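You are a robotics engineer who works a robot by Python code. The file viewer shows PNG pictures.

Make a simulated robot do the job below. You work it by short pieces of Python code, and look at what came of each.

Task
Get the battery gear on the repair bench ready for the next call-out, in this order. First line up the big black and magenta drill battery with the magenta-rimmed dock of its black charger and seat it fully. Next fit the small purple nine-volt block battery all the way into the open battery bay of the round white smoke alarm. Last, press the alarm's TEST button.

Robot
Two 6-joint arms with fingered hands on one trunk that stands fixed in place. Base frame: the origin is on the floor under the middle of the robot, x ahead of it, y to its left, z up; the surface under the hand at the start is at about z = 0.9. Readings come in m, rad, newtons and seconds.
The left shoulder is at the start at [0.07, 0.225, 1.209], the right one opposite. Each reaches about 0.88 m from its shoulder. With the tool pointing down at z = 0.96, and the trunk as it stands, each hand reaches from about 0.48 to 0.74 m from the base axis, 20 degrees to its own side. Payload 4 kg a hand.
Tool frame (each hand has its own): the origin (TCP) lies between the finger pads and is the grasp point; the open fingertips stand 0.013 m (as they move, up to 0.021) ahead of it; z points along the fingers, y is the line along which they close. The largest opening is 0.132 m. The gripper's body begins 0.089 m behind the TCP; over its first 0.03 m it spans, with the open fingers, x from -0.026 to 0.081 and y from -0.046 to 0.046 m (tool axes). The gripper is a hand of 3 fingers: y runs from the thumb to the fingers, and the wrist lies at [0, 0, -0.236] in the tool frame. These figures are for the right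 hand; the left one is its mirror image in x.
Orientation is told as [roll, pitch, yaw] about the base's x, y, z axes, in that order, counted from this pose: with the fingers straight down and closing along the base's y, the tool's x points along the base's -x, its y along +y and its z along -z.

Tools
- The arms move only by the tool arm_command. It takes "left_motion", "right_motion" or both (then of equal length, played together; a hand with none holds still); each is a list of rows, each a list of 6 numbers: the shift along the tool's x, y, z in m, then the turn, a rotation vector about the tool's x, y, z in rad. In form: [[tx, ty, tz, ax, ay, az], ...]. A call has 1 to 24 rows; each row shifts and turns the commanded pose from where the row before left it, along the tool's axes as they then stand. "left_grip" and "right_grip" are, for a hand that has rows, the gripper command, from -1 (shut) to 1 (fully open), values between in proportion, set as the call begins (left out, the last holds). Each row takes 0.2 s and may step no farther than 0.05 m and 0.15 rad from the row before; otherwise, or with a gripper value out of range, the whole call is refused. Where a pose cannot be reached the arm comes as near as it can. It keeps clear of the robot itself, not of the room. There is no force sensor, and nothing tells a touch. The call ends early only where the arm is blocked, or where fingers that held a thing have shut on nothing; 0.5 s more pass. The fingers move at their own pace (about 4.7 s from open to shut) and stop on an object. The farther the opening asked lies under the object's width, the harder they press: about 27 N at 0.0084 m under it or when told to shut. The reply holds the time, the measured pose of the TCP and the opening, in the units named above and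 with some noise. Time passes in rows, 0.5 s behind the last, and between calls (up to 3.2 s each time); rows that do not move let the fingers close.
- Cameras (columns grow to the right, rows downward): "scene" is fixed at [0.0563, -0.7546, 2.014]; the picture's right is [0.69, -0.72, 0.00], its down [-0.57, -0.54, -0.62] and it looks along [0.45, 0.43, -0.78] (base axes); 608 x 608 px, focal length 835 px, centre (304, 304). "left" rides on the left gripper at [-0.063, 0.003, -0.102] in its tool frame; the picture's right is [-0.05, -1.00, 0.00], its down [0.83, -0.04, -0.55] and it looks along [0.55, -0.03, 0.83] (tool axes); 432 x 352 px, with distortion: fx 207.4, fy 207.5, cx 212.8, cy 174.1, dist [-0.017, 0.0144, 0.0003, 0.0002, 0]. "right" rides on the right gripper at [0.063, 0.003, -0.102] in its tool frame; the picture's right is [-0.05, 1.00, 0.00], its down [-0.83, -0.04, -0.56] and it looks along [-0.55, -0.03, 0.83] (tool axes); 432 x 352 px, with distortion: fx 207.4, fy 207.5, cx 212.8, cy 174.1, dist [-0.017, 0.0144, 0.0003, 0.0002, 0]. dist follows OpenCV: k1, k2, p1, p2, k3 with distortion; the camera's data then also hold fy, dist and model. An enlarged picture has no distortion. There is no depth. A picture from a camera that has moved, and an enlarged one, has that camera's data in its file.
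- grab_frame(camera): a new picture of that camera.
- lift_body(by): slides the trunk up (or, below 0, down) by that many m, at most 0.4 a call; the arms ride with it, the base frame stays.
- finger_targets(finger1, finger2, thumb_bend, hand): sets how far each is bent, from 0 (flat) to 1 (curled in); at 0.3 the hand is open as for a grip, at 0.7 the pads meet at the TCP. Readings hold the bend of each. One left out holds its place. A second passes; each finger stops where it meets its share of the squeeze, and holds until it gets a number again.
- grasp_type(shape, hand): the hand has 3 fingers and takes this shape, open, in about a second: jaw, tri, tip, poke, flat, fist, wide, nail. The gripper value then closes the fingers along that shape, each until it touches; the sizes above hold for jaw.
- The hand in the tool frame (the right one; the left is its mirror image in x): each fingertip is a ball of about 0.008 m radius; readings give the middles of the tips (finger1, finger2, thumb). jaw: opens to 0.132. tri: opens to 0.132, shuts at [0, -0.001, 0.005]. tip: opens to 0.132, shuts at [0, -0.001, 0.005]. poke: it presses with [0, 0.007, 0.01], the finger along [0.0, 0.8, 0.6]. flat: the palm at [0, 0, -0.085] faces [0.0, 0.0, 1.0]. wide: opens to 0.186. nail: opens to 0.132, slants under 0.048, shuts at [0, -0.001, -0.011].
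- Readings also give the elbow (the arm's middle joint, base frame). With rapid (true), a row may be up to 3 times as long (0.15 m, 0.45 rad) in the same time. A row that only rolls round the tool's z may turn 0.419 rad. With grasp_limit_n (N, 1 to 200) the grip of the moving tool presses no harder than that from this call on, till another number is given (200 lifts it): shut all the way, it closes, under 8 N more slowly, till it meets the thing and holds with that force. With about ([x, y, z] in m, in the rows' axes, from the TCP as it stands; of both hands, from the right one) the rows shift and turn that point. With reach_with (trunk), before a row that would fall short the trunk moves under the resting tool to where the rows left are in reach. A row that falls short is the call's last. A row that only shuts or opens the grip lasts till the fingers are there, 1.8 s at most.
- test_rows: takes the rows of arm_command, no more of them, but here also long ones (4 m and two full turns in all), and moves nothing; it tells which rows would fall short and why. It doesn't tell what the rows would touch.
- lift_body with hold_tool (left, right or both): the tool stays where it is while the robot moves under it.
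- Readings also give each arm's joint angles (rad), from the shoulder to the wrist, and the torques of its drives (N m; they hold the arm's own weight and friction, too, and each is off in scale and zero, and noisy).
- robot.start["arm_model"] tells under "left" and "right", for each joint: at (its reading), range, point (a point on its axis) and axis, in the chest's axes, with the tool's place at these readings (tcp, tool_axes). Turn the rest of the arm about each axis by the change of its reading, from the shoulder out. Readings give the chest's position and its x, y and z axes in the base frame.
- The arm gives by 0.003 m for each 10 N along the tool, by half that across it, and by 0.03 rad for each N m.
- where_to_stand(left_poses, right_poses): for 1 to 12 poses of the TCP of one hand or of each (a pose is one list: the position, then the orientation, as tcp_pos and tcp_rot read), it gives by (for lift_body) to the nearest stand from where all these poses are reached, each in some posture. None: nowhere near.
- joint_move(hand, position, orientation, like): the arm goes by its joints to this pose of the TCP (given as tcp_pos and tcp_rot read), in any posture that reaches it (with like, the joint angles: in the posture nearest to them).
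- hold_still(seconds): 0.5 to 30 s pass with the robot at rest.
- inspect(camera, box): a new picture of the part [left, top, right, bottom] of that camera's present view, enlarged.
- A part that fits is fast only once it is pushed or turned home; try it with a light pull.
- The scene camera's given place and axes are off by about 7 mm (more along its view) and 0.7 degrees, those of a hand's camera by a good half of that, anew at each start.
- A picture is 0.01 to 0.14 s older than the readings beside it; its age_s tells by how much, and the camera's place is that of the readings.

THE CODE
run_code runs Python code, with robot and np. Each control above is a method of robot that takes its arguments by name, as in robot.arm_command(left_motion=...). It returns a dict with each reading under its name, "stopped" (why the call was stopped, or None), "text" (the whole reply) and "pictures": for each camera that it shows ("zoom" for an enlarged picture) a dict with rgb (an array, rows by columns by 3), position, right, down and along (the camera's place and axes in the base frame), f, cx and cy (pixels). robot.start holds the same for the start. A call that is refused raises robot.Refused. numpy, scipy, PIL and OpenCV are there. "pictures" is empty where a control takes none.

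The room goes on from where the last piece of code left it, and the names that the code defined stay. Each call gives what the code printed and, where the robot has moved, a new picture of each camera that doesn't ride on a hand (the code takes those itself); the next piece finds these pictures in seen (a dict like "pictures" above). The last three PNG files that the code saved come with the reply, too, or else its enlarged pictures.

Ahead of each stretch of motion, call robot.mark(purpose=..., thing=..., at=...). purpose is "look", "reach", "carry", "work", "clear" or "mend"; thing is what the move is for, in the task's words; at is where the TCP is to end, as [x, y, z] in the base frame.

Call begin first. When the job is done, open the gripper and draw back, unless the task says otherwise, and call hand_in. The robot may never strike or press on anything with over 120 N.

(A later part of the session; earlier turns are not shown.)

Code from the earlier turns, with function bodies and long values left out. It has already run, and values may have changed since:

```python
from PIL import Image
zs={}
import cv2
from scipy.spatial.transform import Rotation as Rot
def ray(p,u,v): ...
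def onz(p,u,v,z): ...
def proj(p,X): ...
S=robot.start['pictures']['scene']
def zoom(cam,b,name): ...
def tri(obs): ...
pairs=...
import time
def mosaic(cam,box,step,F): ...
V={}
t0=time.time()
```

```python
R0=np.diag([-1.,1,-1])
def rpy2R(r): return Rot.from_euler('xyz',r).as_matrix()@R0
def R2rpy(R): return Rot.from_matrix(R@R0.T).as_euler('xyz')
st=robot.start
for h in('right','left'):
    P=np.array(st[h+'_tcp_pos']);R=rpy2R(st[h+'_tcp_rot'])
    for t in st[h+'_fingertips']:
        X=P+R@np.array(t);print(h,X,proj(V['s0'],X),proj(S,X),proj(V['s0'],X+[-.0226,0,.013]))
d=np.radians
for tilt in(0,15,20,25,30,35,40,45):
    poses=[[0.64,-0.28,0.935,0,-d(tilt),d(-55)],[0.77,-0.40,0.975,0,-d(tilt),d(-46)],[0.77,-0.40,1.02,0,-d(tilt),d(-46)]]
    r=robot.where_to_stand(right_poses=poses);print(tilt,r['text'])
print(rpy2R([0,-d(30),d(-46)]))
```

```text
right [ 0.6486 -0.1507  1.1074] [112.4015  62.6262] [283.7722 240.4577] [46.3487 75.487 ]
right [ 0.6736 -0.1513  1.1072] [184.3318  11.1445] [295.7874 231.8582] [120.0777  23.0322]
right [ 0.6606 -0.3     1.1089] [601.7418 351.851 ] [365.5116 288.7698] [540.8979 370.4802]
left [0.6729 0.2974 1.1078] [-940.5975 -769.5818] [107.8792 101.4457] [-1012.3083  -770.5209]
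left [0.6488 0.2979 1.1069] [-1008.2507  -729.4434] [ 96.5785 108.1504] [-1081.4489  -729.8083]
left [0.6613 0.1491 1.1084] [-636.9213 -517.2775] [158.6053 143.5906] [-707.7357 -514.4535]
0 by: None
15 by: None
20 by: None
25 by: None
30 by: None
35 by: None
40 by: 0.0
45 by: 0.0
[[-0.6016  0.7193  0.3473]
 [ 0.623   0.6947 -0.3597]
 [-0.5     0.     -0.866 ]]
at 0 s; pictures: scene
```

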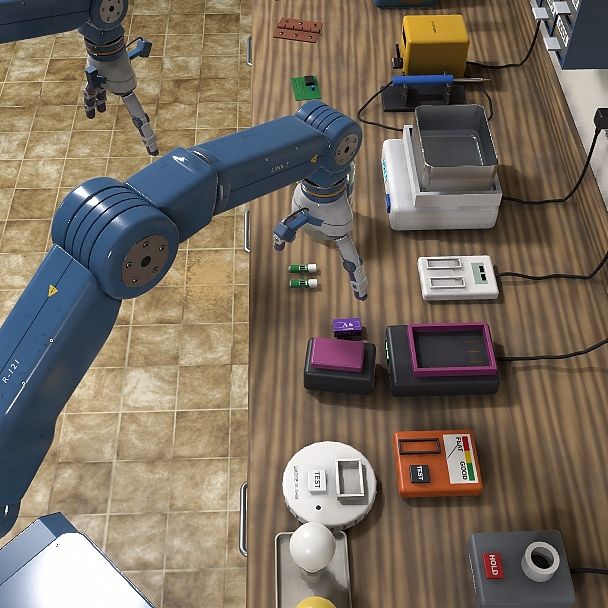

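```python
from scipy.optimize import least_squares
from PIL import ImageDraw
def crops(items,name,half=24,sc=5,cols=6):
    n=len(items);W=2*half*sc;im=Image.new('RGB',(cols*W,((n+cols-1)//cols)*W))
    for i,(lab,v,u,w) in enumerate(items):
        M=np.array([[sc,0,sc*(0.5-u)+W/2-0.5],[0,sc,sc*(0.5-w)+W/2-0.5]])
        c=Image.fromarray(cv2.warpAffine(V[v]['rgb'],M,(W,W),flags=cv2.INTER_CUBIC));dr=ImageDraw.Draw(c)
        for a,b in((-14,-3),(3,14)):
            dr.line([W/2+a,W/2,W/2+b,W/2],fill=(0,255,255));dr.line([W/2,W/2+a,W/2,W/2+b],fill=(0,255,255))
        dr.rectangle([0,0,150,12],fill=0);dr.text((2,0),f'{lab} {v} {u:.1f},{w:.1f}',fill=(255,255,0));dr.rectangle([0,0,W,W],outline=(255,255,255))
        im.paste(c,((i%cols)*W,(i//cols)*W))
    im.save(name)
OBS={ 'lcd1':{'h0':(961,1364),'s0':(1260,325)},'lcd2':{'h0':(1069,1424),'s0':(1233,196)},'lcd3':{'h0':(1037,1452),'s0':(1307,194)},'lcd4':{'h0':(926,1392),'s0':(1336,323)},
'ts1':{'h0':(142,592),'s0':(1065,1226)},'ts2':{'h0':(95,717),'s0':(1224,1221)},'ts3':{'h0':(89,667),'s0':(1178,1237)},'ts4':{'h0':(81,695),'s0':(1211,1236)},
'c1n':{'h0':(637,1138),'s0':(1203,668)},'c1f':{'h0':(609,1177),'s0':(1277,666)},'c2n':{'h0':(572,1102),'s0':(1215,729)},'c2f':{'h0':(543,1141),'s0':(1289,727)},
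'n1':{'h0':(1241,694),'s0':(414,606)},'n2':{'h0':(1314,754),'s0':(408,535)},'n3':{'h0':(1203,876),'s0':(570,527)},'n4':{'h0':(1129,821),'s0':(580,597)},
'th1':{'h0':(342,1058),'s0':(537,337)},'th2':{'h0':(221,1352),'s0':(494,224)},
'aa1':{'h0':(1692,821),'s0':(206,303)},'aa2':{'h0':(1767,901),'s0':(204,214)},
'k1':{'h0':(555,826),'s0':(901,826)},'k2':{'h0':(857,1020),'s0':(868,580)}}
crops([(k,v,*uv) for k,o in OBS.items() for v,uv in o.items()],'crops.png',cols=8)
```

```text
at 0 s; pictures: crops.png
```

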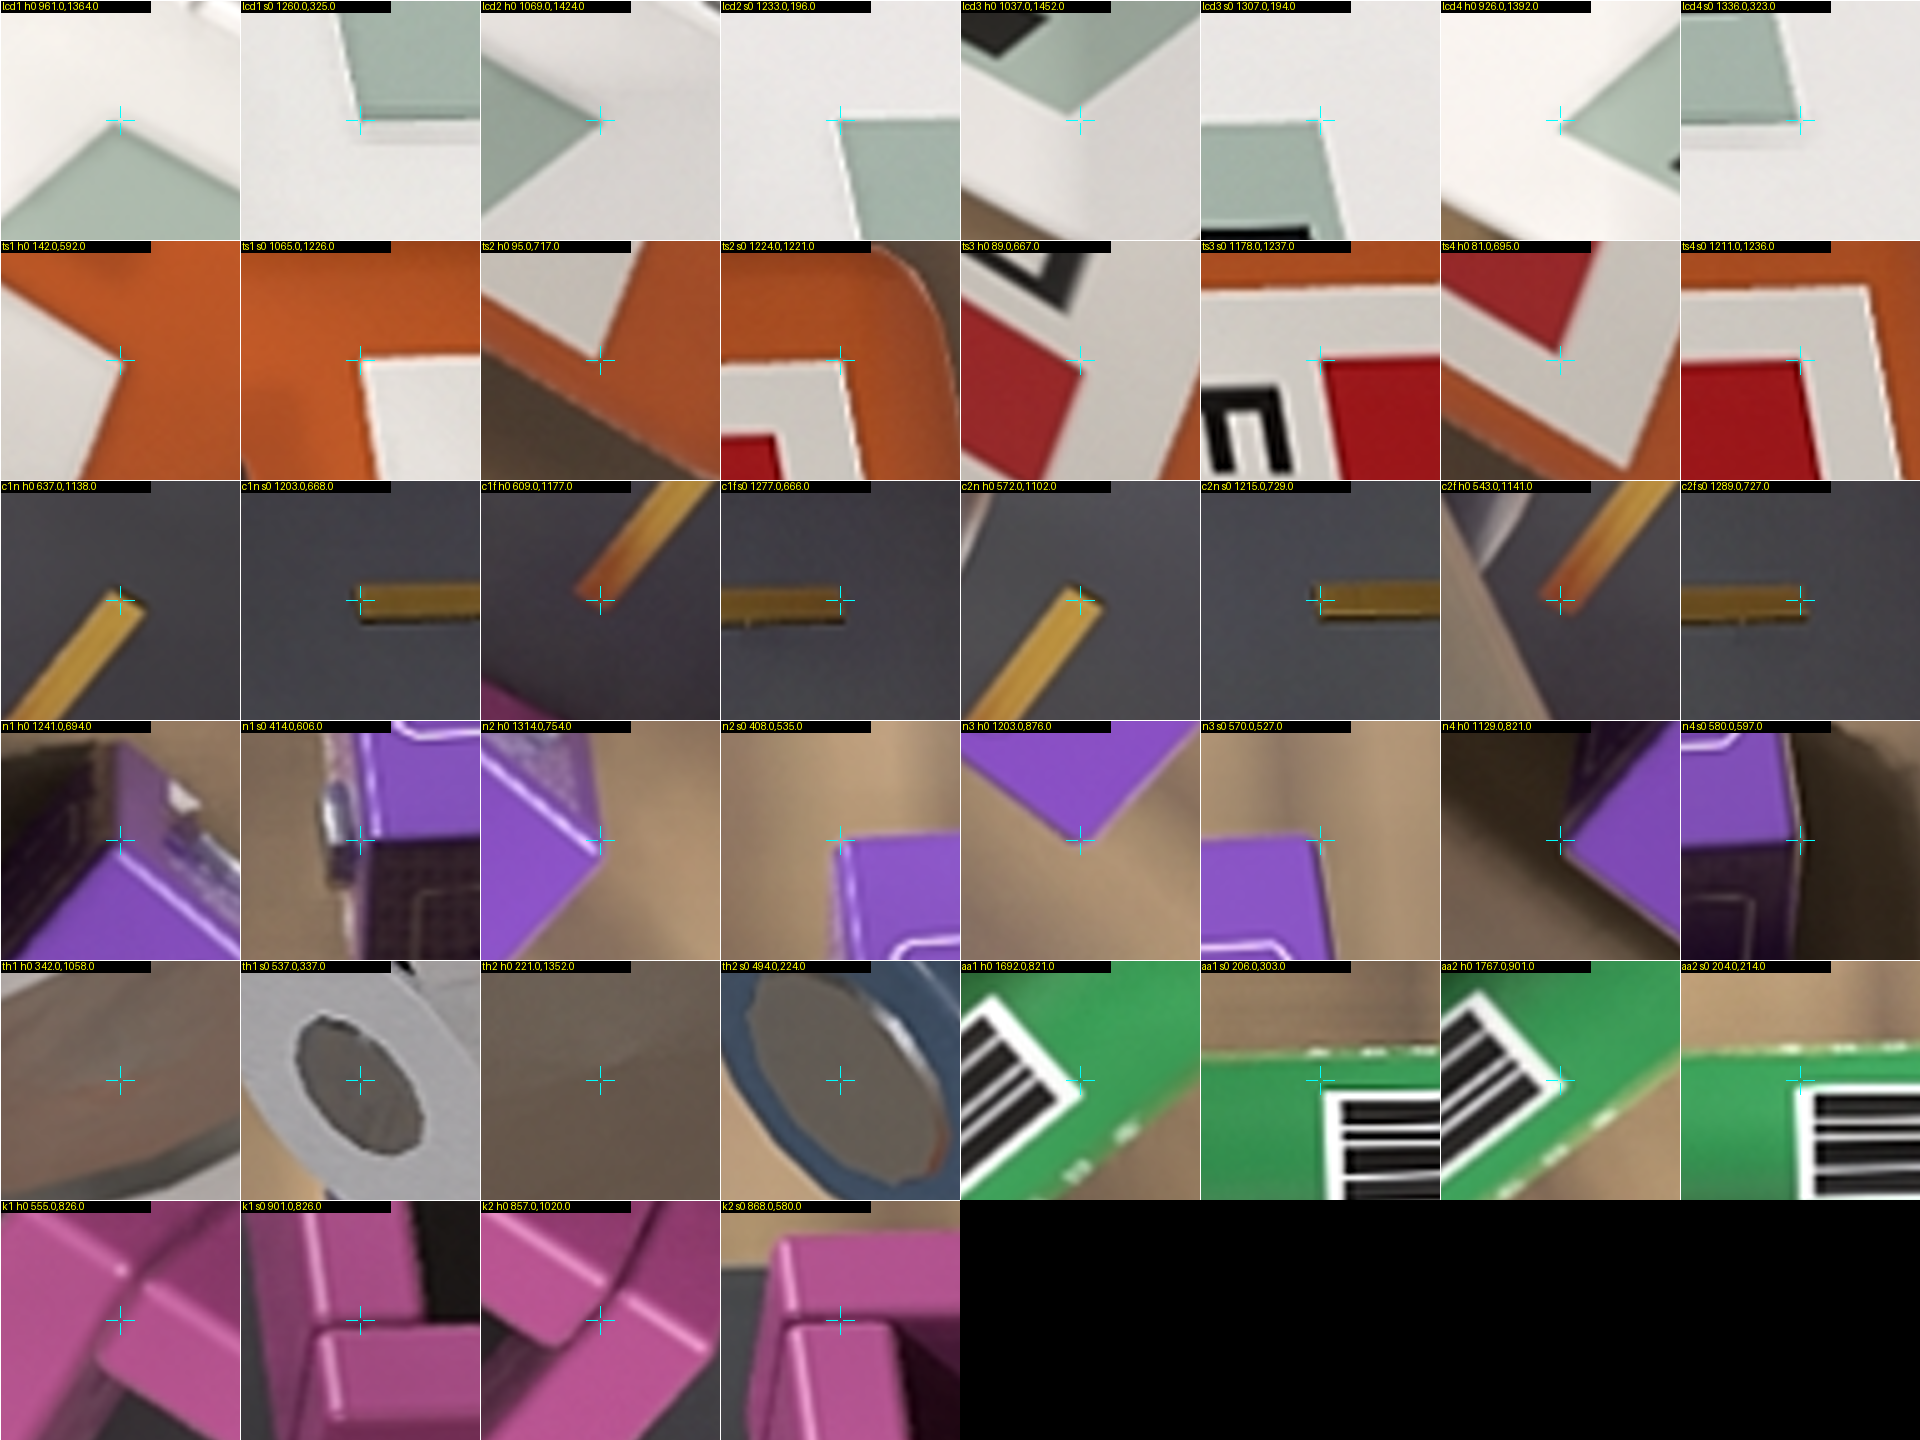

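```python
OBS['lcd1']['h0']=(960.6,1364.3);OBS['lcd3']['h0']=(1036.5,1451.5);OBS['lcd4']['h0']=(925.5,1393.3);OBS['ts1']['h0']=(142.8,592.2);OBS['ts3']['h0']=(89.4,669.2);OBS['ts4']['h0']=(80.5,694)
OBS['c1f']['h0']=(607.8,1177.3);OBS['c1f']['s0']=(1277.6,666.2);OBS['c2f']['s0']=(1290,727.3);OBS['c1n']['h0']=(637.6,1138.3);OBS['c2n']['h0']=(572.4,1102)
OBS['aa1']={'h0':(1692.3,824),'s0':(206.5,305.3)};OBS['aa2']={'h0':(1767.8,901.8),'s0':(203,215.2)}
OBS['k1']={'h0':(553.4,824.4),'s0':(902.5,826.5)};OBS['k2']={'h0':(855,1019.4),'s0':(868,580)};OBS['th1']['s0']=(537,338)
OBS['n1']={'h0':(1240.3,694.5),'s0':(415.8,605.6)};OBS['n2']={'h0':(1315,756.5),'s0':(408,534.6)};OBS['n3']={'h0':(1202.6,877.6),'s0':(569,526)};OBS['n4']={'h0':(1129,823),'s0':(579.5,597)}
def edgepts(v,a,b,n=12,w=4,show=False):
    img=V[v].setdefault('_f',cv2.GaussianBlur(V[v]['rgb'].astype(np.float32),(0,0),0.7))
    a=np.array(a,float);b=np.array(b,float);t=(b-a)/np.linalg.norm(b-a);nn=np.array([-t[1],t[0]]);s=np.arange(-w-1,w+1.01,0.25);out=[];offs=[]
    ks=np.linspace(0,1,n)
    for k in ks:
        c=a+(b-a)*k;g=c[None,None]+s[:,None,None]*nn+np.arange(-4,5)[None,:,None]*t-0.5
        pr=cv2.remap(img,g[...,0].astype(np.float32),g[...,1].astype(np.float32),cv2.INTER_CUBIC).mean(1)
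        gr=np.linalg.norm(pr[6:]-pr[:-6],axis=1);i=gr.argmax();offs.append(s[3:-3][i])
    offs=np.array(offs);f=least_squares(lambda q:q[0]+q[1]*ks-offs,[np.median(offs),0],loss='cauchy',f_scale=0.4).x
    res=np.median(abs(f[0]+f[1]*ks-offs))
    if res>0.5 or show:print('edge',v,a,b,'off',f,'res',res)
    return np.array([a+nn*f[0],b+nn*(f[0]+f[1])])
PR={}  # name:(value,prior mean,sd)
def par(n,val,sd): val=np.atleast_1d(np.array(val,float));PR[n]=[val.copy(),val.copy(),np.ones_like(val)*np.array(sd)]
par('hand',np.zeros(6),[.003]*3+[.005]*3);par('scene',np.zeros(6),[.007,.007,.012]+[.012]*3)
def camof(v,q):
    p=V[v];R=np.array([p['right'],p['down'],p['along']]).T;U,_,Vt=np.linalg.svd(R);R=U@Vt
    c=q['scene'] if p['cam']=='scene' else q['hand']+q.get('e_'+v,0)
    return np.array(p['position'])+R@c[:3],R@cv2.Rodrigues(np.array(c[3:]))[0]
def Rz(a): return np.array([[np.cos(a),-np.sin(a),0],[np.sin(a),np.cos(a),0],[0,0,1]])
par('tz',0.9,0.004)
par('bat',[0.645,-0.28,d(-55)],[.1,.1,1]);par('batS',[.055,.0375,.045,.006],[.02,.02,.02,.002]);par('cap',[-.004,.04,.028,.012,.004],[.02,.02,.02,.02,.002])
par('dock',[.77,-.40,d(-46),.94],[.1,.1,1,.1]);par('dockS',[.057,.039,.006,.015,.0007],[.02,.02,.01,.02,.0002])
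par('nine',[.72,-.23,d(-45)],[.1,.1,1]);par('nineS',[.0225,.01325,.0175,.0006],[.01,.01,.01,.0002])
def boxof(n,q):  # centre, R, half, r
    if n in('bat','cap'):
        x,y,a=q['bat'];L,W,H,r=q['batS'];R=Rz(a);o=np.array([x,y,q['tz'][0]])
        if n=='bat':return o+[0,0,H/2],R,np.array([L,W,H/2]),r
        dx,l,w,h,r=q['cap'];return o+R@[dx,0,H+h/2],R,np.array([l,w,h/2]),r
    if n=='nine':
        x,y,a=q['nine'];L,W,H,r=q['nineS'];return np.array([x,y,q['tz'][0]+H/2]),Rz(a),np.array([L,W,H/2]),r
    if ':' in n:
        b,s=n.split(':');x,y,a,z=q[b];L,W,t,h,r=q[b+'S'];R=Rz(a);o=np.array([x,y,z+h/2]);sg=1 if s[0]=='+' else -1
        if s[1]=='x':return o+R@[sg*(L+t/2),0,0],R,np.array([t/2,W,h/2]),r
        return o+R@[0,sg*(W+t/2),0],R,np.array([L+t,t/2,h/2]),r
    return XB[n](q)
XB={};EXTRA=[]
EDG=[]  # view, box, sign triple (0 = along), kind ('s' silhouette,'c' crease,'f' foot), pts
def E(v,box,sg,kind,a,b,w=4,sd=0.7): EDG.append((v,box,np.array(sg,float),kind,edgepts(v,a,b,w=w),sd))
def resid(q,verbose=False):
    cams={v:camof(v,q) for v in V};out=[]
    for k,o in OBS.items():
        for v,uv in o.items():
            c,R=cams[v];X=R.T@(q['p_'+k]-c);p=V[v];e=np.array([p['cx']+p['f']*X[0]/X[2]-uv[0],p['cy']+p['f']*X[1]/X[2]-uv[1]])
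            out.append(e/(3 if k[:2]=='th' and v[0]=='h' else 0.7))
            if verbose and abs(e).max()>verbose:print(k,v,e)
    bx={}
    for v,box,sg,kind,pts,sd in EDG:
        if box not in bx:bx[box]=boxof(box,q)
        o,Rb,h,r=bx[box];c,R=cams[v];p=V[v];ax=Rb[:,np.argmin(abs(sg))];n=Rb@sg/2**.5
        A=o+Rb@(sg*(h-r))
        if kind=='c':A=A+r*n;r=0
        if kind=='f':A=o+Rb@(sg*h);r=0
        D=np.c_[(pts[:,0]-p['cx'])/p['f'],(pts[:,1]-p['cy'])/p['f'],np.ones(len(pts))]@R.T
        m=np.cross(D,ax);m/=np.linalg.norm(m,axis=1)[:,None]
        if kind=='s':m*=np.sign(m@n)[:,None]
        e=(m@(c-A)-r)*p['f']/((A-c)@R[:,2]);out.append(e/sd)
        if verbose and abs(e).max()>verbose:print(v,box,sg,kind,e)
    for g in SAMEZ:
        z=np.array([q['p_'+k][2] for k in g]);out.append((z-z.mean())/0.0001)
    for f in EXTRA:out.append(np.atleast_1d(f(q)))
    return np.concatenate(out)
SAMEZ=[['lcd1','lcd2','lcd3','lcd4'],['ts1','ts2','ts3','ts4'],['c1n','c1f','c2n','c2f'],['n1','n2','n3','n4'],['k1','k2']]
def solve(free=None,verbose=1.5,show=True):
    global Q
    for k,o in OBS.items():
        if 'p_'+k not in PR:par('p_'+k,tri([(V[v],*uv) for v,uv in o.items()])[0],1.)
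    for v in V:
        if V[v]['cam']!='scene' and 'e_'+v not in PR:par('e_'+v,np.zeros(6),[.0003]*3+[.001]*3)
    names=free or list(PR);idx=np.cumsum([0]+[len(PR[n][0]) for n in names])
    mu=np.concatenate([PR[n][1] for n in names]);sd=np.concatenate([PR[n][2] for n in names])
    def mk(x):
        q={n:PR[n][0] for n in PR};q.update({n:x[idx[i]:idx[i+1]] for i,n in enumerate(names)});return q
    s=least_squares(lambda x:np.r_[resid(mk(x)),(x-mu)/sd],np.concatenate([PR[n][0] for n in names]),x_scale=np.minimum(sd,.01),loss='soft_l1',f_scale=2.,max_nfev=40)
    Q=mk(s.x);C=np.sqrt(np.diag(np.linalg.inv(s.jac.T@s.jac)))
    for i,n in enumerate(names):
        PR[n][0]=Q[n].copy()
        if show and n[:2]!='p_':print(n,Q[n],'+-',C[idx[i]:idx[i+1]])
    print('cost',s.cost,len(s.fun));resid(Q,verbose)
# object +x = away (toward wall), +y = scene-up
E('h0','bat',(0,-1,1),'s',(975,178),(680,501));E('h0','bat',(1,0,1),'s',(780,677),(875,764));E('h0','bat',(0,1,1),'s',(945,757),(1235,502))
E('h0','cap',(0,-1,1),'s',(985,254),(735,519));E('h0','cap',(1,0,1),'s',(738,562),(893,717));E('h0','cap',(0,1,1),'s',(935,714),(1178,495));E('h0','cap',(-1,0,-1),'s',(1030,254),(1180,450))
E('s0','bat',(-1,0,1),'s',(255,675),(235,820));E('s0','bat',(-1,-1,0),'s',(231,865),(232,925));E('s0','bat',(0,-1,-1),'s',(260,954),(600,987));E('s0','bat',(0,1,1),'s',(605,676),(645,680));E('s0','bat',(1,1,0),'s',(667,712),(666,760))
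E('s0','cap',(0,1,1),'s',(320,645),(575,668));E('s0','cap',(0,-1,-1),'s',(295,824),(555,848));E('s0','cap',(-1,0,1),'s',(289,668),(274,790));E('s0','cap',(1,0,-1),'s',(593,700),(583,825))
E('h0','dock:-x',(-1,0,-1),'f',(595,794),(868,979));E('h0','dock:-x',(1,0,1),'s',(562,839),(828,1016));E('h0','dock:+y',(0,1,1),'s',(872,1033),(655,1275));E('h0','dock:+y',(0,-1,1),'s',(828,1036),(660,1230),sd=5)
E('h0','dock:-y',(0,-1,1),'s',(527,812),(468,908));E('h0','dock:-y',(0,1,-1),'f',(550,848),(505,916));E('h0','dock:+x',(1,0,1),'s',(545,1232),(622,1272));E('h0','dock:+x',(-1,0,-1),'f',(558,1180),(645,1229))
E('s0','dock:+y',(0,1,1),'s',(870,563),(1320,552));E('s0','dock:+y',(0,-1,-1),'f',(925,612),(1290,603));E('s0','dock:-y',(0,1,1),'s',(925,826),(1335,815));E('s0','dock:-y',(0,-1,-1),'f',(900,879),(1370,866))
E('s0','dock:-x',(1,0,1),'s',(885,625),(911,815));E('s0','dock:-x',(-1,0,-1),'f',(853,625),(883,850));E('s0','dock:+x',(1,0,1),'s',(1335,585),(1381,800));E('s0','dock:+x',(-1,0,-1),'f',(1305,615),(1345,805))
E('h0','nine',(0,1,1),'s',(1306,766),(1211,868));E('h0','nine',(1,0,1),'s',(1137,829),(1195,872));E('s0','nine',(0,1,1),'s',(418,534),(560,527));E('s0','nine',(0,-1,1),'c',(425,605),(570,597));E('s0','nine',(0,-1,-1),'s',(430,640),(565,633),sd=2);E('h0','nine',(0,-1,1),'c',(1233,703),(1137,814));E('h0','nine',(-1,0,1),'c',(1247,701),(1308,751),w=1,sd=2)
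EXTRA.append(lambda q:(q['p_c1n'][2]-q['dock'][3]-0.0004)/0.0003)
solve()
for k in OBS:print(k,Q['p_'+k])
```

```text
edge h0 [1306.  766.] [1211.  868.] off [-1.732   0.8666] res 0.5762494079969754
hand [ 0.0012 -0.0054  0.0023 -0.0053  0.0005  0.0044] +- [0.003  0.0039 0.0029 0.0017 0.0032 0.0043]
scene [-0.0114 -0.0002 -0.0068  0.0064  0.0126  0.0102] +- [0.0051 0.0037 0.0111 0.0019 0.0034 0.004 ]
tz [0.9031] +- [0.0034]
bat [ 0.6438 -0.2817 -0.9417] +- [0.004  0.0031 0.005 ]
batS [0.0551 0.0369 0.0499 0.0086] +- [0.0005 0.0004 0.0012 0.0009]
cap [-0.0052  0.0401  0.0261  0.0142  0.0042] +- [0.0001 0.0004 0.0003 0.0012 0.0009]
dock [ 0.7755 -0.3976 -0.7922  0.9431] +- [0.0046 0.0035 0.0051 0.0032]
dockS [0.0581 0.0401 0.0059 0.0153 0.0007] +- [0.0006 0.0004 0.0002 0.0003 0.0002]
nine [ 0.7209 -0.2308 -0.7568] +- [0.0043 0.0032 0.0062]
nineS [0.0229 0.0128 0.0159 0.0006] +- [0.0003 0.0002 0.0006 0.0002]
e_h0 [ 0.     -0.      0.     -0.0002  0.      0.0002] +- [0.0003 0.0003 0.0003 0.001  0.001  0.001 ]
cost 32.49376052387291 298
th2 h0 [-0.6735 -3.6076]
aa2 s0 [0.4143 1.601 ]
h0 dock:+y [ 0. -1.  1.] s [8.9068 8.3264]
s0 nine [ 0. -1. -1.] s [1.5471 1.009 ]
lcd1 [ 0.9351 -0.3376  0.9226]
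lcd2 [ 0.9707 -0.3028  0.9226]
lcd3 [ 0.9864 -0.318   0.9226]
lcd4 [ 0.9504 -0.3533  0.9226]
ts1 [ 0.6553 -0.4752  0.9264]
ts2 [ 0.6835 -0.5035  0.9264]
ts3 [ 0.672  -0.4979  0.9264]
ts4 [ 0.6778 -0.5037  0.9264]
c1n [ 0.8087 -0.4043  0.943 ]
c1f [ 0.823  -0.4184  0.9429]
c2n [ 0.7946 -0.4183  0.9429]
c2f [ 0.8085 -0.4324  0.9429]
n1 [ 0.6956 -0.2244  0.9191]
n2 [ 0.7128 -0.2062  0.9191]
n3 [ 0.7458 -0.2373  0.9191]
n4 [ 0.7287 -0.2556  0.9191]
th1 [ 0.6474 -0.2952  1.1323]
th2 [ 0.6456 -0.2818  1.1637]
aa1 [ 0.7396 -0.1048  0.9141]
aa2 [ 0.7711 -0.0744  0.9034]
k1 [ 0.7038 -0.3821  0.9584]
k2 [ 0.761  -0.326   0.9583]
at 0 s; pictures: none, as the robot has not moved
```

```python
from scipy.spatial.transform import Slerp
CMD=[np.array(st['right_tcp_pos']),rpy2R([0,0,0])]
def row(a,b): return list(a[1].T@(b[0]-a[0]))+list(Rot.from_matrix(a[1].T@b[1]).as_rotvec())
def pose(p,yaw,tilt=0,roll=0): return [np.array(p,float),rpy2R([roll,-tilt,yaw])]
def rowsof(ps,start=None):
    a=start or CMD;out=[]
    for b in ps: out.append([float(x) for x in row(a,b)]);a=b
    return out
def test(ps): 
    r=robot.test_rows(right_motion=rowsof(ps));return r['text']
def u(a): return np.array([np.cos(a),np.sin(a),0])
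for tilt in(28,31,34,37,40):
    t=d(tilt);a=Q['bat'][2];b=Q['dock'][2];off=0.012*np.sin(t)+0.002
    g=np.r_[Q['bat'][:2],0.946]-off*u(a);k=np.r_[Q['dock'][:2],0.986]-off*u(b)
    print(tilt,test([pose(g+[0,0,.07]-0.04*u(a),a,t),pose(g,a,t),pose(g+[0,0,.08],a,t),pose(k+[0,0,.035],b,t),pose(k-[0,0,.01],b,t)]))
```

```text
28 every row is in reach
right fingertips at the last pose, as now bent (base frame): [[0.816, -0.334, 0.968], [0.831, -0.349, 0.979], [0.717, -0.446, 0.974]]
31 every row is in reach
right fingertips at the last pose, as now bent (base frame): [[0.816, -0.334, 0.967], [0.83, -0.349, 0.98], [0.717, -0.446, 0.974]]
34 right hand would fall short: row 1 (row 1: the arm would meet the robot's body; short by 0.008 m and 0.07 rad; another posture of the arm reaches the last pose; with reach_with the robot looks for a place from which the rows are in reach)
right fingertips at the last pose, as now bent (base frame): [[0.816, -0.334, 0.967], [0.83, -0.348, 0.98], [0.716, -0.446, 0.974]]
37 right hand would fall short: row 1 (row 1: the arm would meet the robot's body; short by 0.014 m and 0.157 rad; another posture of the arm reaches the last pose; with reach_with the robot looks for a place from which the rows are in reach)
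right fingertips at the last pose, as now bent (base frame): [[0.816, -0.334, 0.967], [0.829, -0.348, 0.981], [0.716, -0.445, 0.974]]
40 right hand would fall short: row 1, 2 (row 1: the arm would meet the robot's body; short by 0.021 m and 0.209 rad; another posture of the arm reaches the last pose; with reach_with the robot looks for a place from which the rows are in reach)
right fingertips at the last pose, as now bent (base frame): [[0.816, -0.334, 0.966], [0.829, -0.347, 0.982], [0.716, -0.445, 0.974]]
at 0 s; pictures: scene
```

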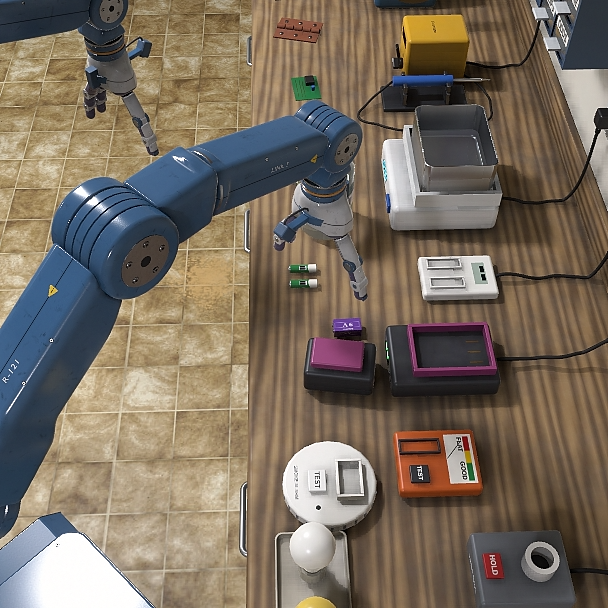

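```python
AM=st['arm_model']['right']
def fk(qj):
    T=np.eye(4)
    for a0,a,pt,ax in zip(AM['at'],qj,AM['point'],AM['axis']):
        R=cv2.Rodrigues(np.array(ax)*(a-a0))[0];M=np.eye(4);M[:3,:3]=R;M[:3,3]=np.array(pt)-R@pt;T=T@M
    return T[:3,:3]@AM['tcp']+T[:3,3],T[:3,:3]@np.array(AM['tool_axes']).T
Rc=cv2.Rodrigues(np.array([0,0.039,0]))[0];pc=np.array(st['right_tcp_pos'])-Rc@AM['tcp'];print(pc)
def ik(P,q0,dz=0):
    def f(x):
        p,R=fk(np.insert(x,2,0));return np.r_[pc+[0,0,dz]+Rc@p-P[0],0.3*Rot.from_matrix(Rc@R@P[1].T).as_rotvec()]
    s=least_squares(f,np.delete(q0,2));return np.insert(s.x,2,0),np.linalg.norm(s.fun)
for tilt in(16,20,23,26,30):
    t=d(tilt);a=Q['bat'][2];b=Q['dock'][2];off=0.012*np.sin(t)+0.002
    g=np.r_[Q['bat'][:2],0.946]-off*u(a);k=np.r_[Q['dock'][:2],0.986]-off*u(b)
    ps=[pose(g+[0,0,.07]-0.02*u(a),a,t*.7),pose(g,a,t),pose(g+[0,0,.08],a,t),pose(k+[0,0,.035],b,t),pose(k-[0,0,.01],b,t)]
    print(tilt,test(ps).split('\n')[0])
    qj=np.array(st['right_joint angles'])
    if tilt>22:
        for P in ps: qj,e=ik(P,qj);print('   ',qj,round(e,4))
```

```text
[0.0473 0.     1.208 ]
16 right hand would fall short: row 4, 5 (row 4: the arm is stretched; short by 0.026 m and 0.017 rad; no clear posture reaches the last pose from here; it does with the tool turned by [-0.017, -0.506, 0.105] rad about the base axes; with reach_with the robot looks for a place from which the rows are in reach)
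20 right hand would fall short: row 4, 5 (row 4: the arm is stretched; short by 0.009 m and 0.0 rad; no clear posture reaches the last pose from here; it does with the tool turned by [-0.017, -0.262, 0.07] rad about the base axes; with reach_with the robot looks for a place from which the rows are in reach)
23 every row is in reach
    [ 2.4353 -0.0506  0.      1.5597 -0.2978 -0.7182 -0.3808] 0.0
    [ 2.2823 -0.067   0.      1.5748 -0.593  -0.5409 -0.0819] 0.0
    [ 2.4462 -0.0671  0.      1.5779 -0.4627 -0.6743 -0.24  ] 0.0
    [ 1.9963  0.1758  0.      0.7062 -0.366  -0.9609 -0.7865] 0.0
    [ 1.9266  0.1762  0.      0.7136 -0.3719 -0.8869 -0.7618] 0.0
26 every row is in reach
    [ 2.4436 -0.0723  0.      1.5843 -0.3345 -0.6897 -0.3333] 0.0
    [ 2.2858 -0.0968  0.      1.6031 -0.6911 -0.5192  0.0357] 0.0
    [ 2.454  -0.0974  0.      1.6103 -0.5301 -0.6416 -0.1563] 0.0
    [ 2.0419  0.1672  0.      0.8137 -0.4411 -0.8721 -0.7127] 0.0
    [ 1.9687  0.1674  0.      0.8162 -0.4547 -0.8008 -0.6801] 0.0
30 every row is in reach
    [ 2.4532 -0.1023  0.      1.6154 -0.3871 -0.6546 -0.265 ] 0.0
    [ 2.2867 -0.1375  0.      1.6367 -0.8299 -0.5023  0.2026] 0.0
    [ 2.4609 -0.1393  0.      1.6498 -0.6285 -0.6058 -0.0337] 0.0
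    [ 2.0868  0.1548  0.      0.9295 -0.5545 -0.7729 -0.5984] 0.0
    [ 2.0095  0.1546  0.      0.9267 -0.5819 -0.7058 -0.5515] 0.0
at 0 s; pictures: scene
```

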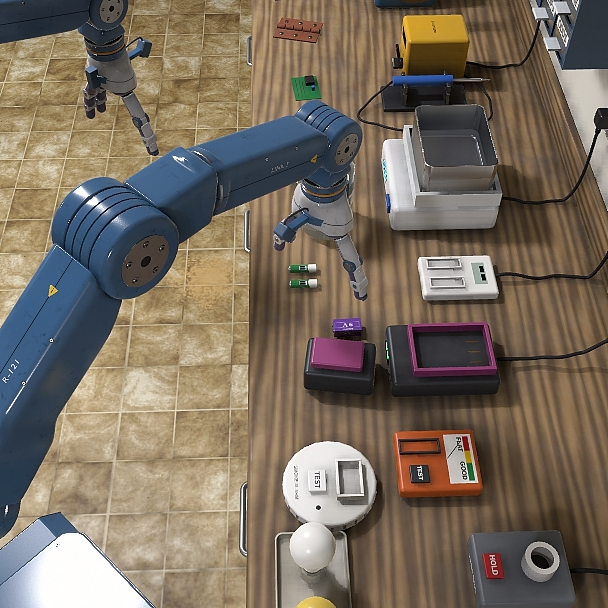

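```python
from math import comb
LOG=[]
def path(goal,ctrl=(),step=0.035,rstep=0.13,start=None,rspan=(0,1),nmin=2):
    a=start or CMD;P=np.array([a[0],*ctrl,goal[0]]);m=len(P)-1;t=np.linspace(0,1,400)
    B=sum(comb(m,i)*(t**i*(1-t)**(m-i))[:,None]*P[i] for i in range(m+1));s=np.r_[0,np.cumsum(np.linalg.norm(np.diff(B,axis=0),axis=1)+1e-12)];s/=s[-1]
    sl=Slerp([0,1],Rot.from_matrix([a[1],goal[1]]))
    for n in range(nmin,80):
        w=np.minimum(1,np.minimum(np.arange(n)+1,n-np.arange(n))/2.4);f=np.cumsum(w)/w.sum()
        ps=[[np.array([np.interp(x,s,B[:,j]) for j in range(3)]),sl(np.clip((x-rspan[0])/(rspan[1]-rspan[0]),0,1)).as_matrix()] for x in f]
        rw=np.array(rowsof(ps,a))
        if np.linalg.norm(rw[:,:3],axis=1).max()<=step and np.linalg.norm(rw[:,3:],axis=1).max()<=rstep:return ps
def report(r):
    global LAST,MEAS
    LAST=r;MEAS=[np.array(r['right_tcp_pos']),rpy2R(r['right_tcp_rot'])];LOG.append((r,[c.copy() for c in CMD]))
    print('t',r['time'],'stopped',r['stopped'],'pos',MEAS[0],'rot',r['right_tcp_rot'],'err mm',(MEAS[0]-CMD[0])*1e3,'rot err',Rot.from_matrix(MEAS[1]@CMD[1].T).as_rotvec())
    print('  open',r['right_opening'],'bend',r['right_bend'],'tips',r['right_fingertips'],'\n  q',r['right_joint angles'],'tau',r['right_joint torques'],'chest',r['chest position'],r['trunk travel left (down, up)'])
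    ex=[l for l in r['text'].split('\n') if not l.startswith(('left_','right_','time','chest','trunk'))]
    if ex:print('  ',ex)
def go(ps,grip=None,**kw):
    global CMD
    if grip is not None:kw['right_grip']=float(grip)
    r=robot.arm_command(right_motion=rowsof(ps),**kw);CMD=[ps[-1][0].copy(),ps[-1][1].copy()];report(r);return r
def gv(w):return 2*w/0.132-1
TILT=d(27);a=Q['bat'][2]
g=np.r_[Q['bat'][:2],0.946]-0.007*u(a)
hov=pose(g+[0,0,.06]-0.015*u(a),a,TILT)
ps=path(hov,ctrl=[hov[0]+[0,0,.05]]);print(len(ps),test(ps))
if 'every row' in test(ps):
    robot.mark(purpose='reach',thing='drill battery',at=[float(x) for x in g])
    go(ps,grip=gv(0.104))
```

```text
10 every row is in reach
right fingertips at the last pose, as now bent (base frame): [[0.684, -0.213, 0.997], [0.697, -0.231, 1.008], [0.57, -0.309, 1.002]]
t 3.2 stopped None pos [ 0.6297 -0.265   1.009 ] rot [0.008, -0.472, -0.944] err mm [-1.1235 -1.1154  3.    ] rot err [ 0.0036 -0.0062  0.0014]
  open 0.1017 bend [0.39, 0.39, 0.4] tips [[0.0118, 0.0597, 0.0043], [-0.0119, 0.06, 0.0052], [0.0005, -0.0609, 0.0043]] 
  q [2.449, -0.145, 0.0, 1.67, -0.555, -0.576, -0.079] tau [15.62, 1.81, 1.08, -4.53, -0.38, -0.09, 0.09] chest [0.0228, 0.0009, 1.2087] [-0.742, 0.098]
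   ["right joints allow a turn about the tool's z of: [2.967, -2.793]"]
at 3 s; pictures: scene
```

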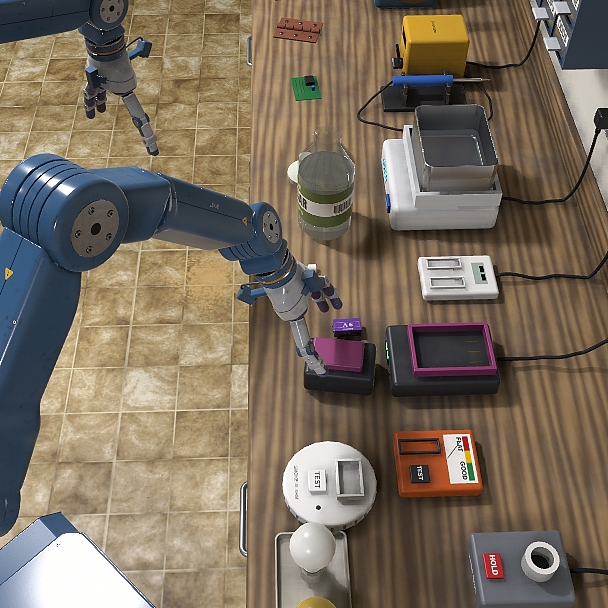

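```python
r=robot.grab_frame(camera='right');print(r['text'][:600]);print(r.keys())
V['h1']=mosaic('right',[0,0,432,270],(72,58),1000)
V['s1']=mosaic('scene',[235,255,385,405],(101,101),5000)
Image.fromarray(V['h1']['rgb']).save('h1.jpg',quality=93);Image.fromarray(V['s1']['rgb']).save('s1.png')
print({k:V['h1'][k] for k in('position','right','down','along')})
```

```text
taken
dict_keys(['stopped', 'text', 'taken', 'pictures'])
right 42 tiles (1309, 2089, 3) tile f 1238.3 (349, 432, 3) pos sd [0. 0. 0.]
scene 4 tiles (897, 897, 3) tile f 5027.9 (608, 608, 3) pos sd [0. 0. 0.]
{'position': array([ 0.5711, -0.1795,  1.0716]), 'right': array([0.8334, 0.5518, 0.0307]), 'down': array([ 0.2482, -0.4233,  0.8713]), 'along': array([ 0.4939, -0.7185, -0.4898])}
at 3 s; pictures: s1.png
```

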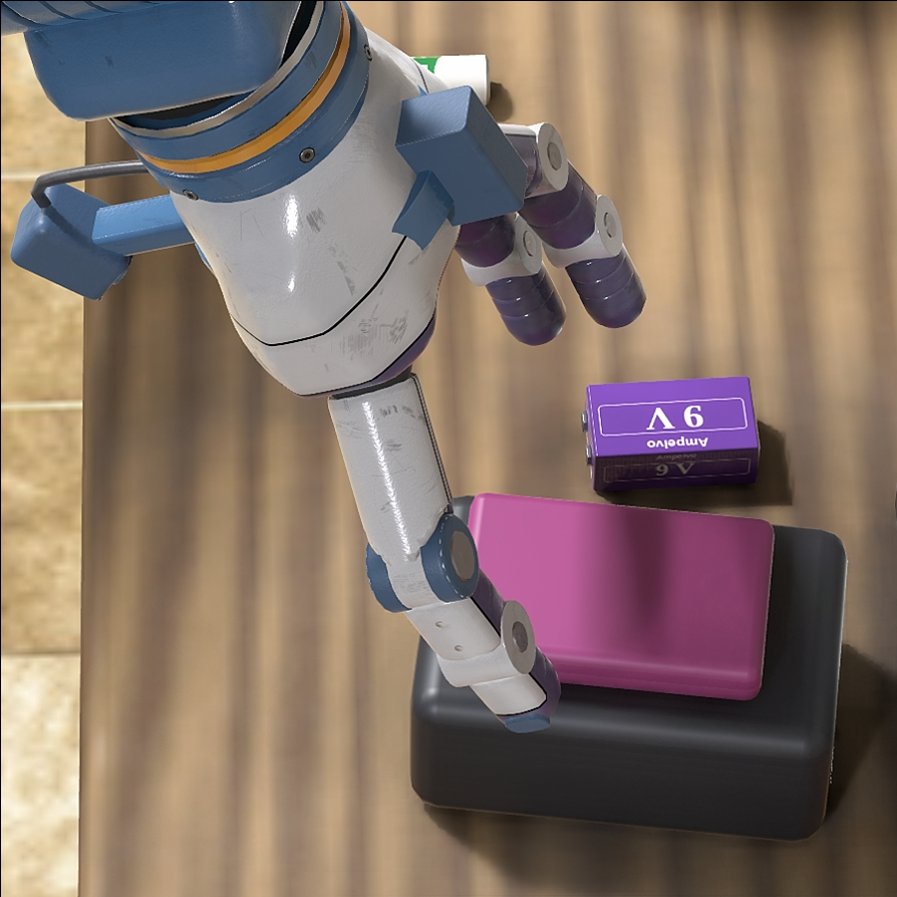

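View /workdir/runs/start0/h1.jpg

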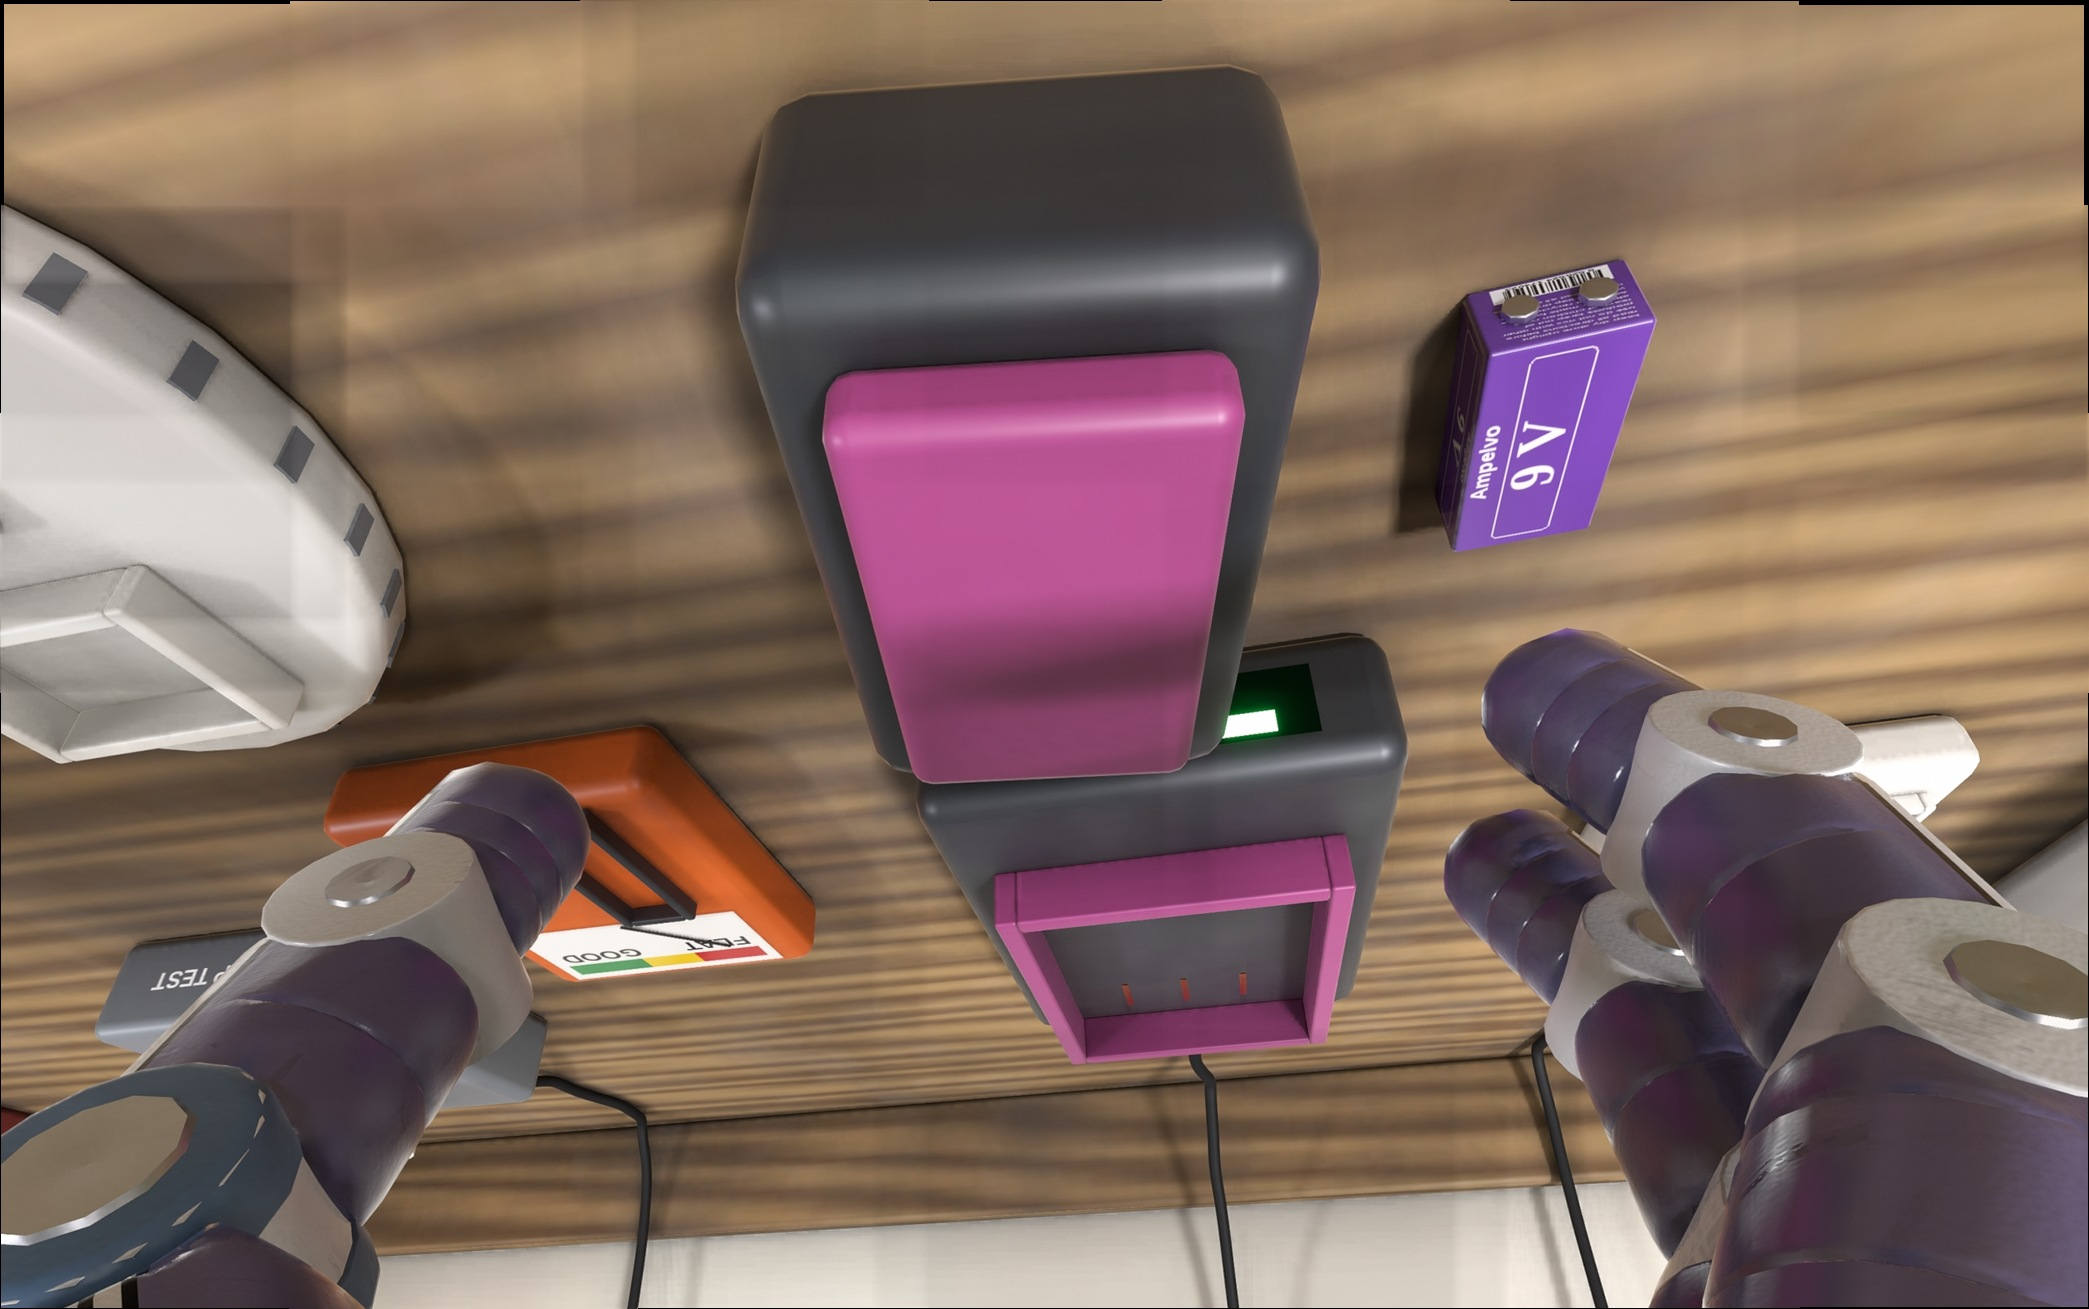

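```python
E('h1','bat',(-1,0,-1),'s',(830,94),(1210,68),sd=1.5);E('h1','bat',(-1,1,0),'s',(1281,105),(1312,220));E('h1','bat',(-1,-1,0),'s',(763,140),(739,260),sd=1.5)
E('h1','bat',(0,-1,1),'s',(745,340),(868,725));E('h1','bat',(0,1,1),'s',(1314,305),(1246,630))
E('h1','cap',(-1,0,-1),'s',(860,371),(1195,351));E('h1','cap',(0,-1,1),'s',(829,465),(908,755));E('h1','cap',(0,1,1),'s',(1241,440),(1192,740));E('h1','cap',(1,0,1),'s',(945,783),(1165,772))
E('h1','dock:-x',(-1,0,-1),'f',(1025,871),(1315,838));E('h1','dock:-x',(1,0,1),'s',(1050,930),(1305,903));E('h1','dock:+x',(-1,0,-1),'f',(1095,1017),(1295,1000));E('h1','dock:+x',(1,0,1),'s',(1095,1061),(1305,1044))
E('h1','dock:-y',(0,-1,1),'s',(1001,935),(1066,1052));E('h1','dock:-y',(0,1,-1),'f',(1046,940),(1080,1010));E('h1','dock:+y',(0,-1,-1),'f',(1313,912),(1303,990));E('h1','dock:+y',(0,1,1),'s',(1353,897),(1327,1033))
E('h1','nine',(0,1,1),'s',(1653,332),(1594,515));E('h1','nine',(1,0,1),'s',(1465,549),(1580,528));E('h1','nine',(-1,0,-1),'s',(1478,291),(1612,261));E('h1','nine',(-1,1,0),'s',(1628,268),(1652,311));E('h1','nine',(0,-1,1),'c',(1487,365),(1456,540))
for k,uv in dict(ts1=(734,911),ts2=(783,958),ts3=(759,946),ts4=(769,955),c1n=(1243,973),c1f=(1243.5,994),c2n=(1183.5,979),c2f=(1186,1000),k1=(1020,928),k2=(1331,895),n1=(1489,355),n2=(1657,319),n3=(1590,527),n4=(1454,551)).items():OBS[k]['h1']=uv
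OBS['c3n']={'h1':(1125,985),'s0':(1227,791)};OBS['c3f']={'h1':(1130,1006),'s0':(1302,789)};OBS['ts5']={'h1':(582,975),'s0':(1258,1499)};OBS['ts6']={'h1':(569,966),'s0':(1224,1500)}
crops([(k,v,*uv) for k,o in OBS.items() for v,uv in o.items() if v=='h1' or k in('c3n','c3f','ts5','ts6')],'crops.png',cols=8)
par('bay',[.495,-.43,d(-45),.936],[.1,.1,1,.1]);par('bayS',[.0145,.026,.004,.012,.0007],[.02,.02,.01,.02,.0002])
E('s0','bay:+y',(0,1,1),'s',(428,1371),(568,1367),w=3);E('s0','bay:-y',(0,1,1),'s',(452,1582),(570,1579),w=3);E('s0','bay:-y',(0,-1,-1),'f',(442,1618),(585,1614),w=3);E('s0','bay:+y',(0,-1,-1),'f',(470,1403),(552,1401),w=3)
E('s0','bay:-x',(1,0,1),'s',(436,1410),(446,1575),w=3);E('s0','bay:+x',(1,0,1),'s',(578,1405),(591,1570),w=3);E('s0','bay:+x',(-1,0,-1),'f',(558,1410),(572,1570),w=3,sd=1.5)
E('h1','bay:+y',(0,1,-1),'f',(155,571),(295,679),w=3,sd=1.5);E('h1','bay:-x',(-1,0,-1),'f',(10,598),(115,570),w=3,sd=1.5);E('h1','bay:+x',(1,0,1),'s',(75,761),(150,750),w=3);E('h1','bay:-x',(1,0,1),'s',(10,646),(105,627),w=3,sd=1.5);E('h1','bay:-y',(0,-1,1),'s',(8,738),(52,760),w=3)
def pq(v,X,q=None):
    c,R=camof(v,q or Q);Y=(np.array(X)-c)@R;p=V[v];return np.stack([p['cx']+p['f']*Y[...,0]/Y[...,2],p['cy']+p['f']*Y[...,1]/Y[...,2]],-1)
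solve()
for v,r in(('s0',st),('h0',st),('s1',LAST),('h1',LAST)):
    print(v,pq(v,np.array(r['right_tcp_pos'])+np.array(r['right_fingertips'])@rpy2R(r['right_tcp_rot']).T).round(1).tolist())
```

```text
edge h1 [1653.  332.] [1594.  515.] off [0.5024 0.0056] res 0.5041848336349932
edge h1 [ 10. 598.] [115. 570.] off [-1.6838 -1.6744] res 0.8812307471126613
hand [ 0.0032 -0.0018  0.0051 -0.0049  0.001  -0.0038] +- [0.0013 0.0018 0.0019 0.0011 0.0024 0.0022]
scene [-0.0015 -0.0027 -0.0036  0.0069  0.0067  0.0045] +- [0.003  0.0028 0.0048 0.0012 0.0023 0.0023]
tz [0.904] +- [0.0026]
bat [ 0.6487 -0.2806 -0.9348] +- [0.0008 0.0013 0.0031]
batS [0.055  0.0368 0.0491 0.008 ] +- [0.0002 0.0002 0.0004 0.0004]
cap [-0.0052  0.0401  0.026   0.0146  0.0046] +- [0.0001 0.0002 0.0001 0.0005 0.0004]
dock [ 0.7808 -0.3955 -0.785   0.9442] +- [0.001  0.0015 0.0031 0.0025]
dockS [0.058  0.04   0.0059 0.0153 0.0008] +- [0.0002 0.0002 0.0001 0.0002 0.0002]
nine [ 0.7249 -0.2295 -0.7441] +- [0.0008 0.0014 0.0039]
nineS [0.0227 0.0127 0.0164 0.0006] +- [0.0001 0.0001 0.0003 0.0002]
e_h0 [ 0.     -0.     -0.     -0.0007 -0.0004  0.0006] +- [0.0003 0.0003 0.0003 0.0009 0.0009 0.0009]
bay [ 0.5096 -0.421  -0.7833  0.9252] +- [0.0011 0.0015 0.004  0.0026]
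bayS [0.0152 0.0262 0.0036 0.0121 0.0007] +- [0.0001 0.0002 0.0002 0.0004 0.0002]
e_h1 [-0.     -0.      0.0001  0.0005  0.0005 -0.0007] +- [0.0003 0.0003 0.0003 0.0009 0.0009 0.0009]
cost 54.95293915088447 437
th1 h0 [0.1054 2.3762]
th2 h0 [-0.6485 -3.523 ]
h0 dock:+y [ 0. -1.  1.] s [8.481  7.9749]
h1 bat [-1.  1.  0.] s [ 1.7016 -1.2621]
h1 bay:-x [-1.  0. -1.] f [ 6.5595 -1.5745]
s0 [[83.6, 109.8], [155.0, 58.1], [572.8, 396.5]]
h0 [[2005.9, 807.9], [1923.7, 1029.5], [460.7, 988.6]]
s1 [[535.5, 329.6], [619.1, 312.9], [524.6, 704.8]]
h1 [[1528.3, 691.4], [1484.0, 861.1], [496.3, 819.1]]
at 3 s; pictures: crops.png
```

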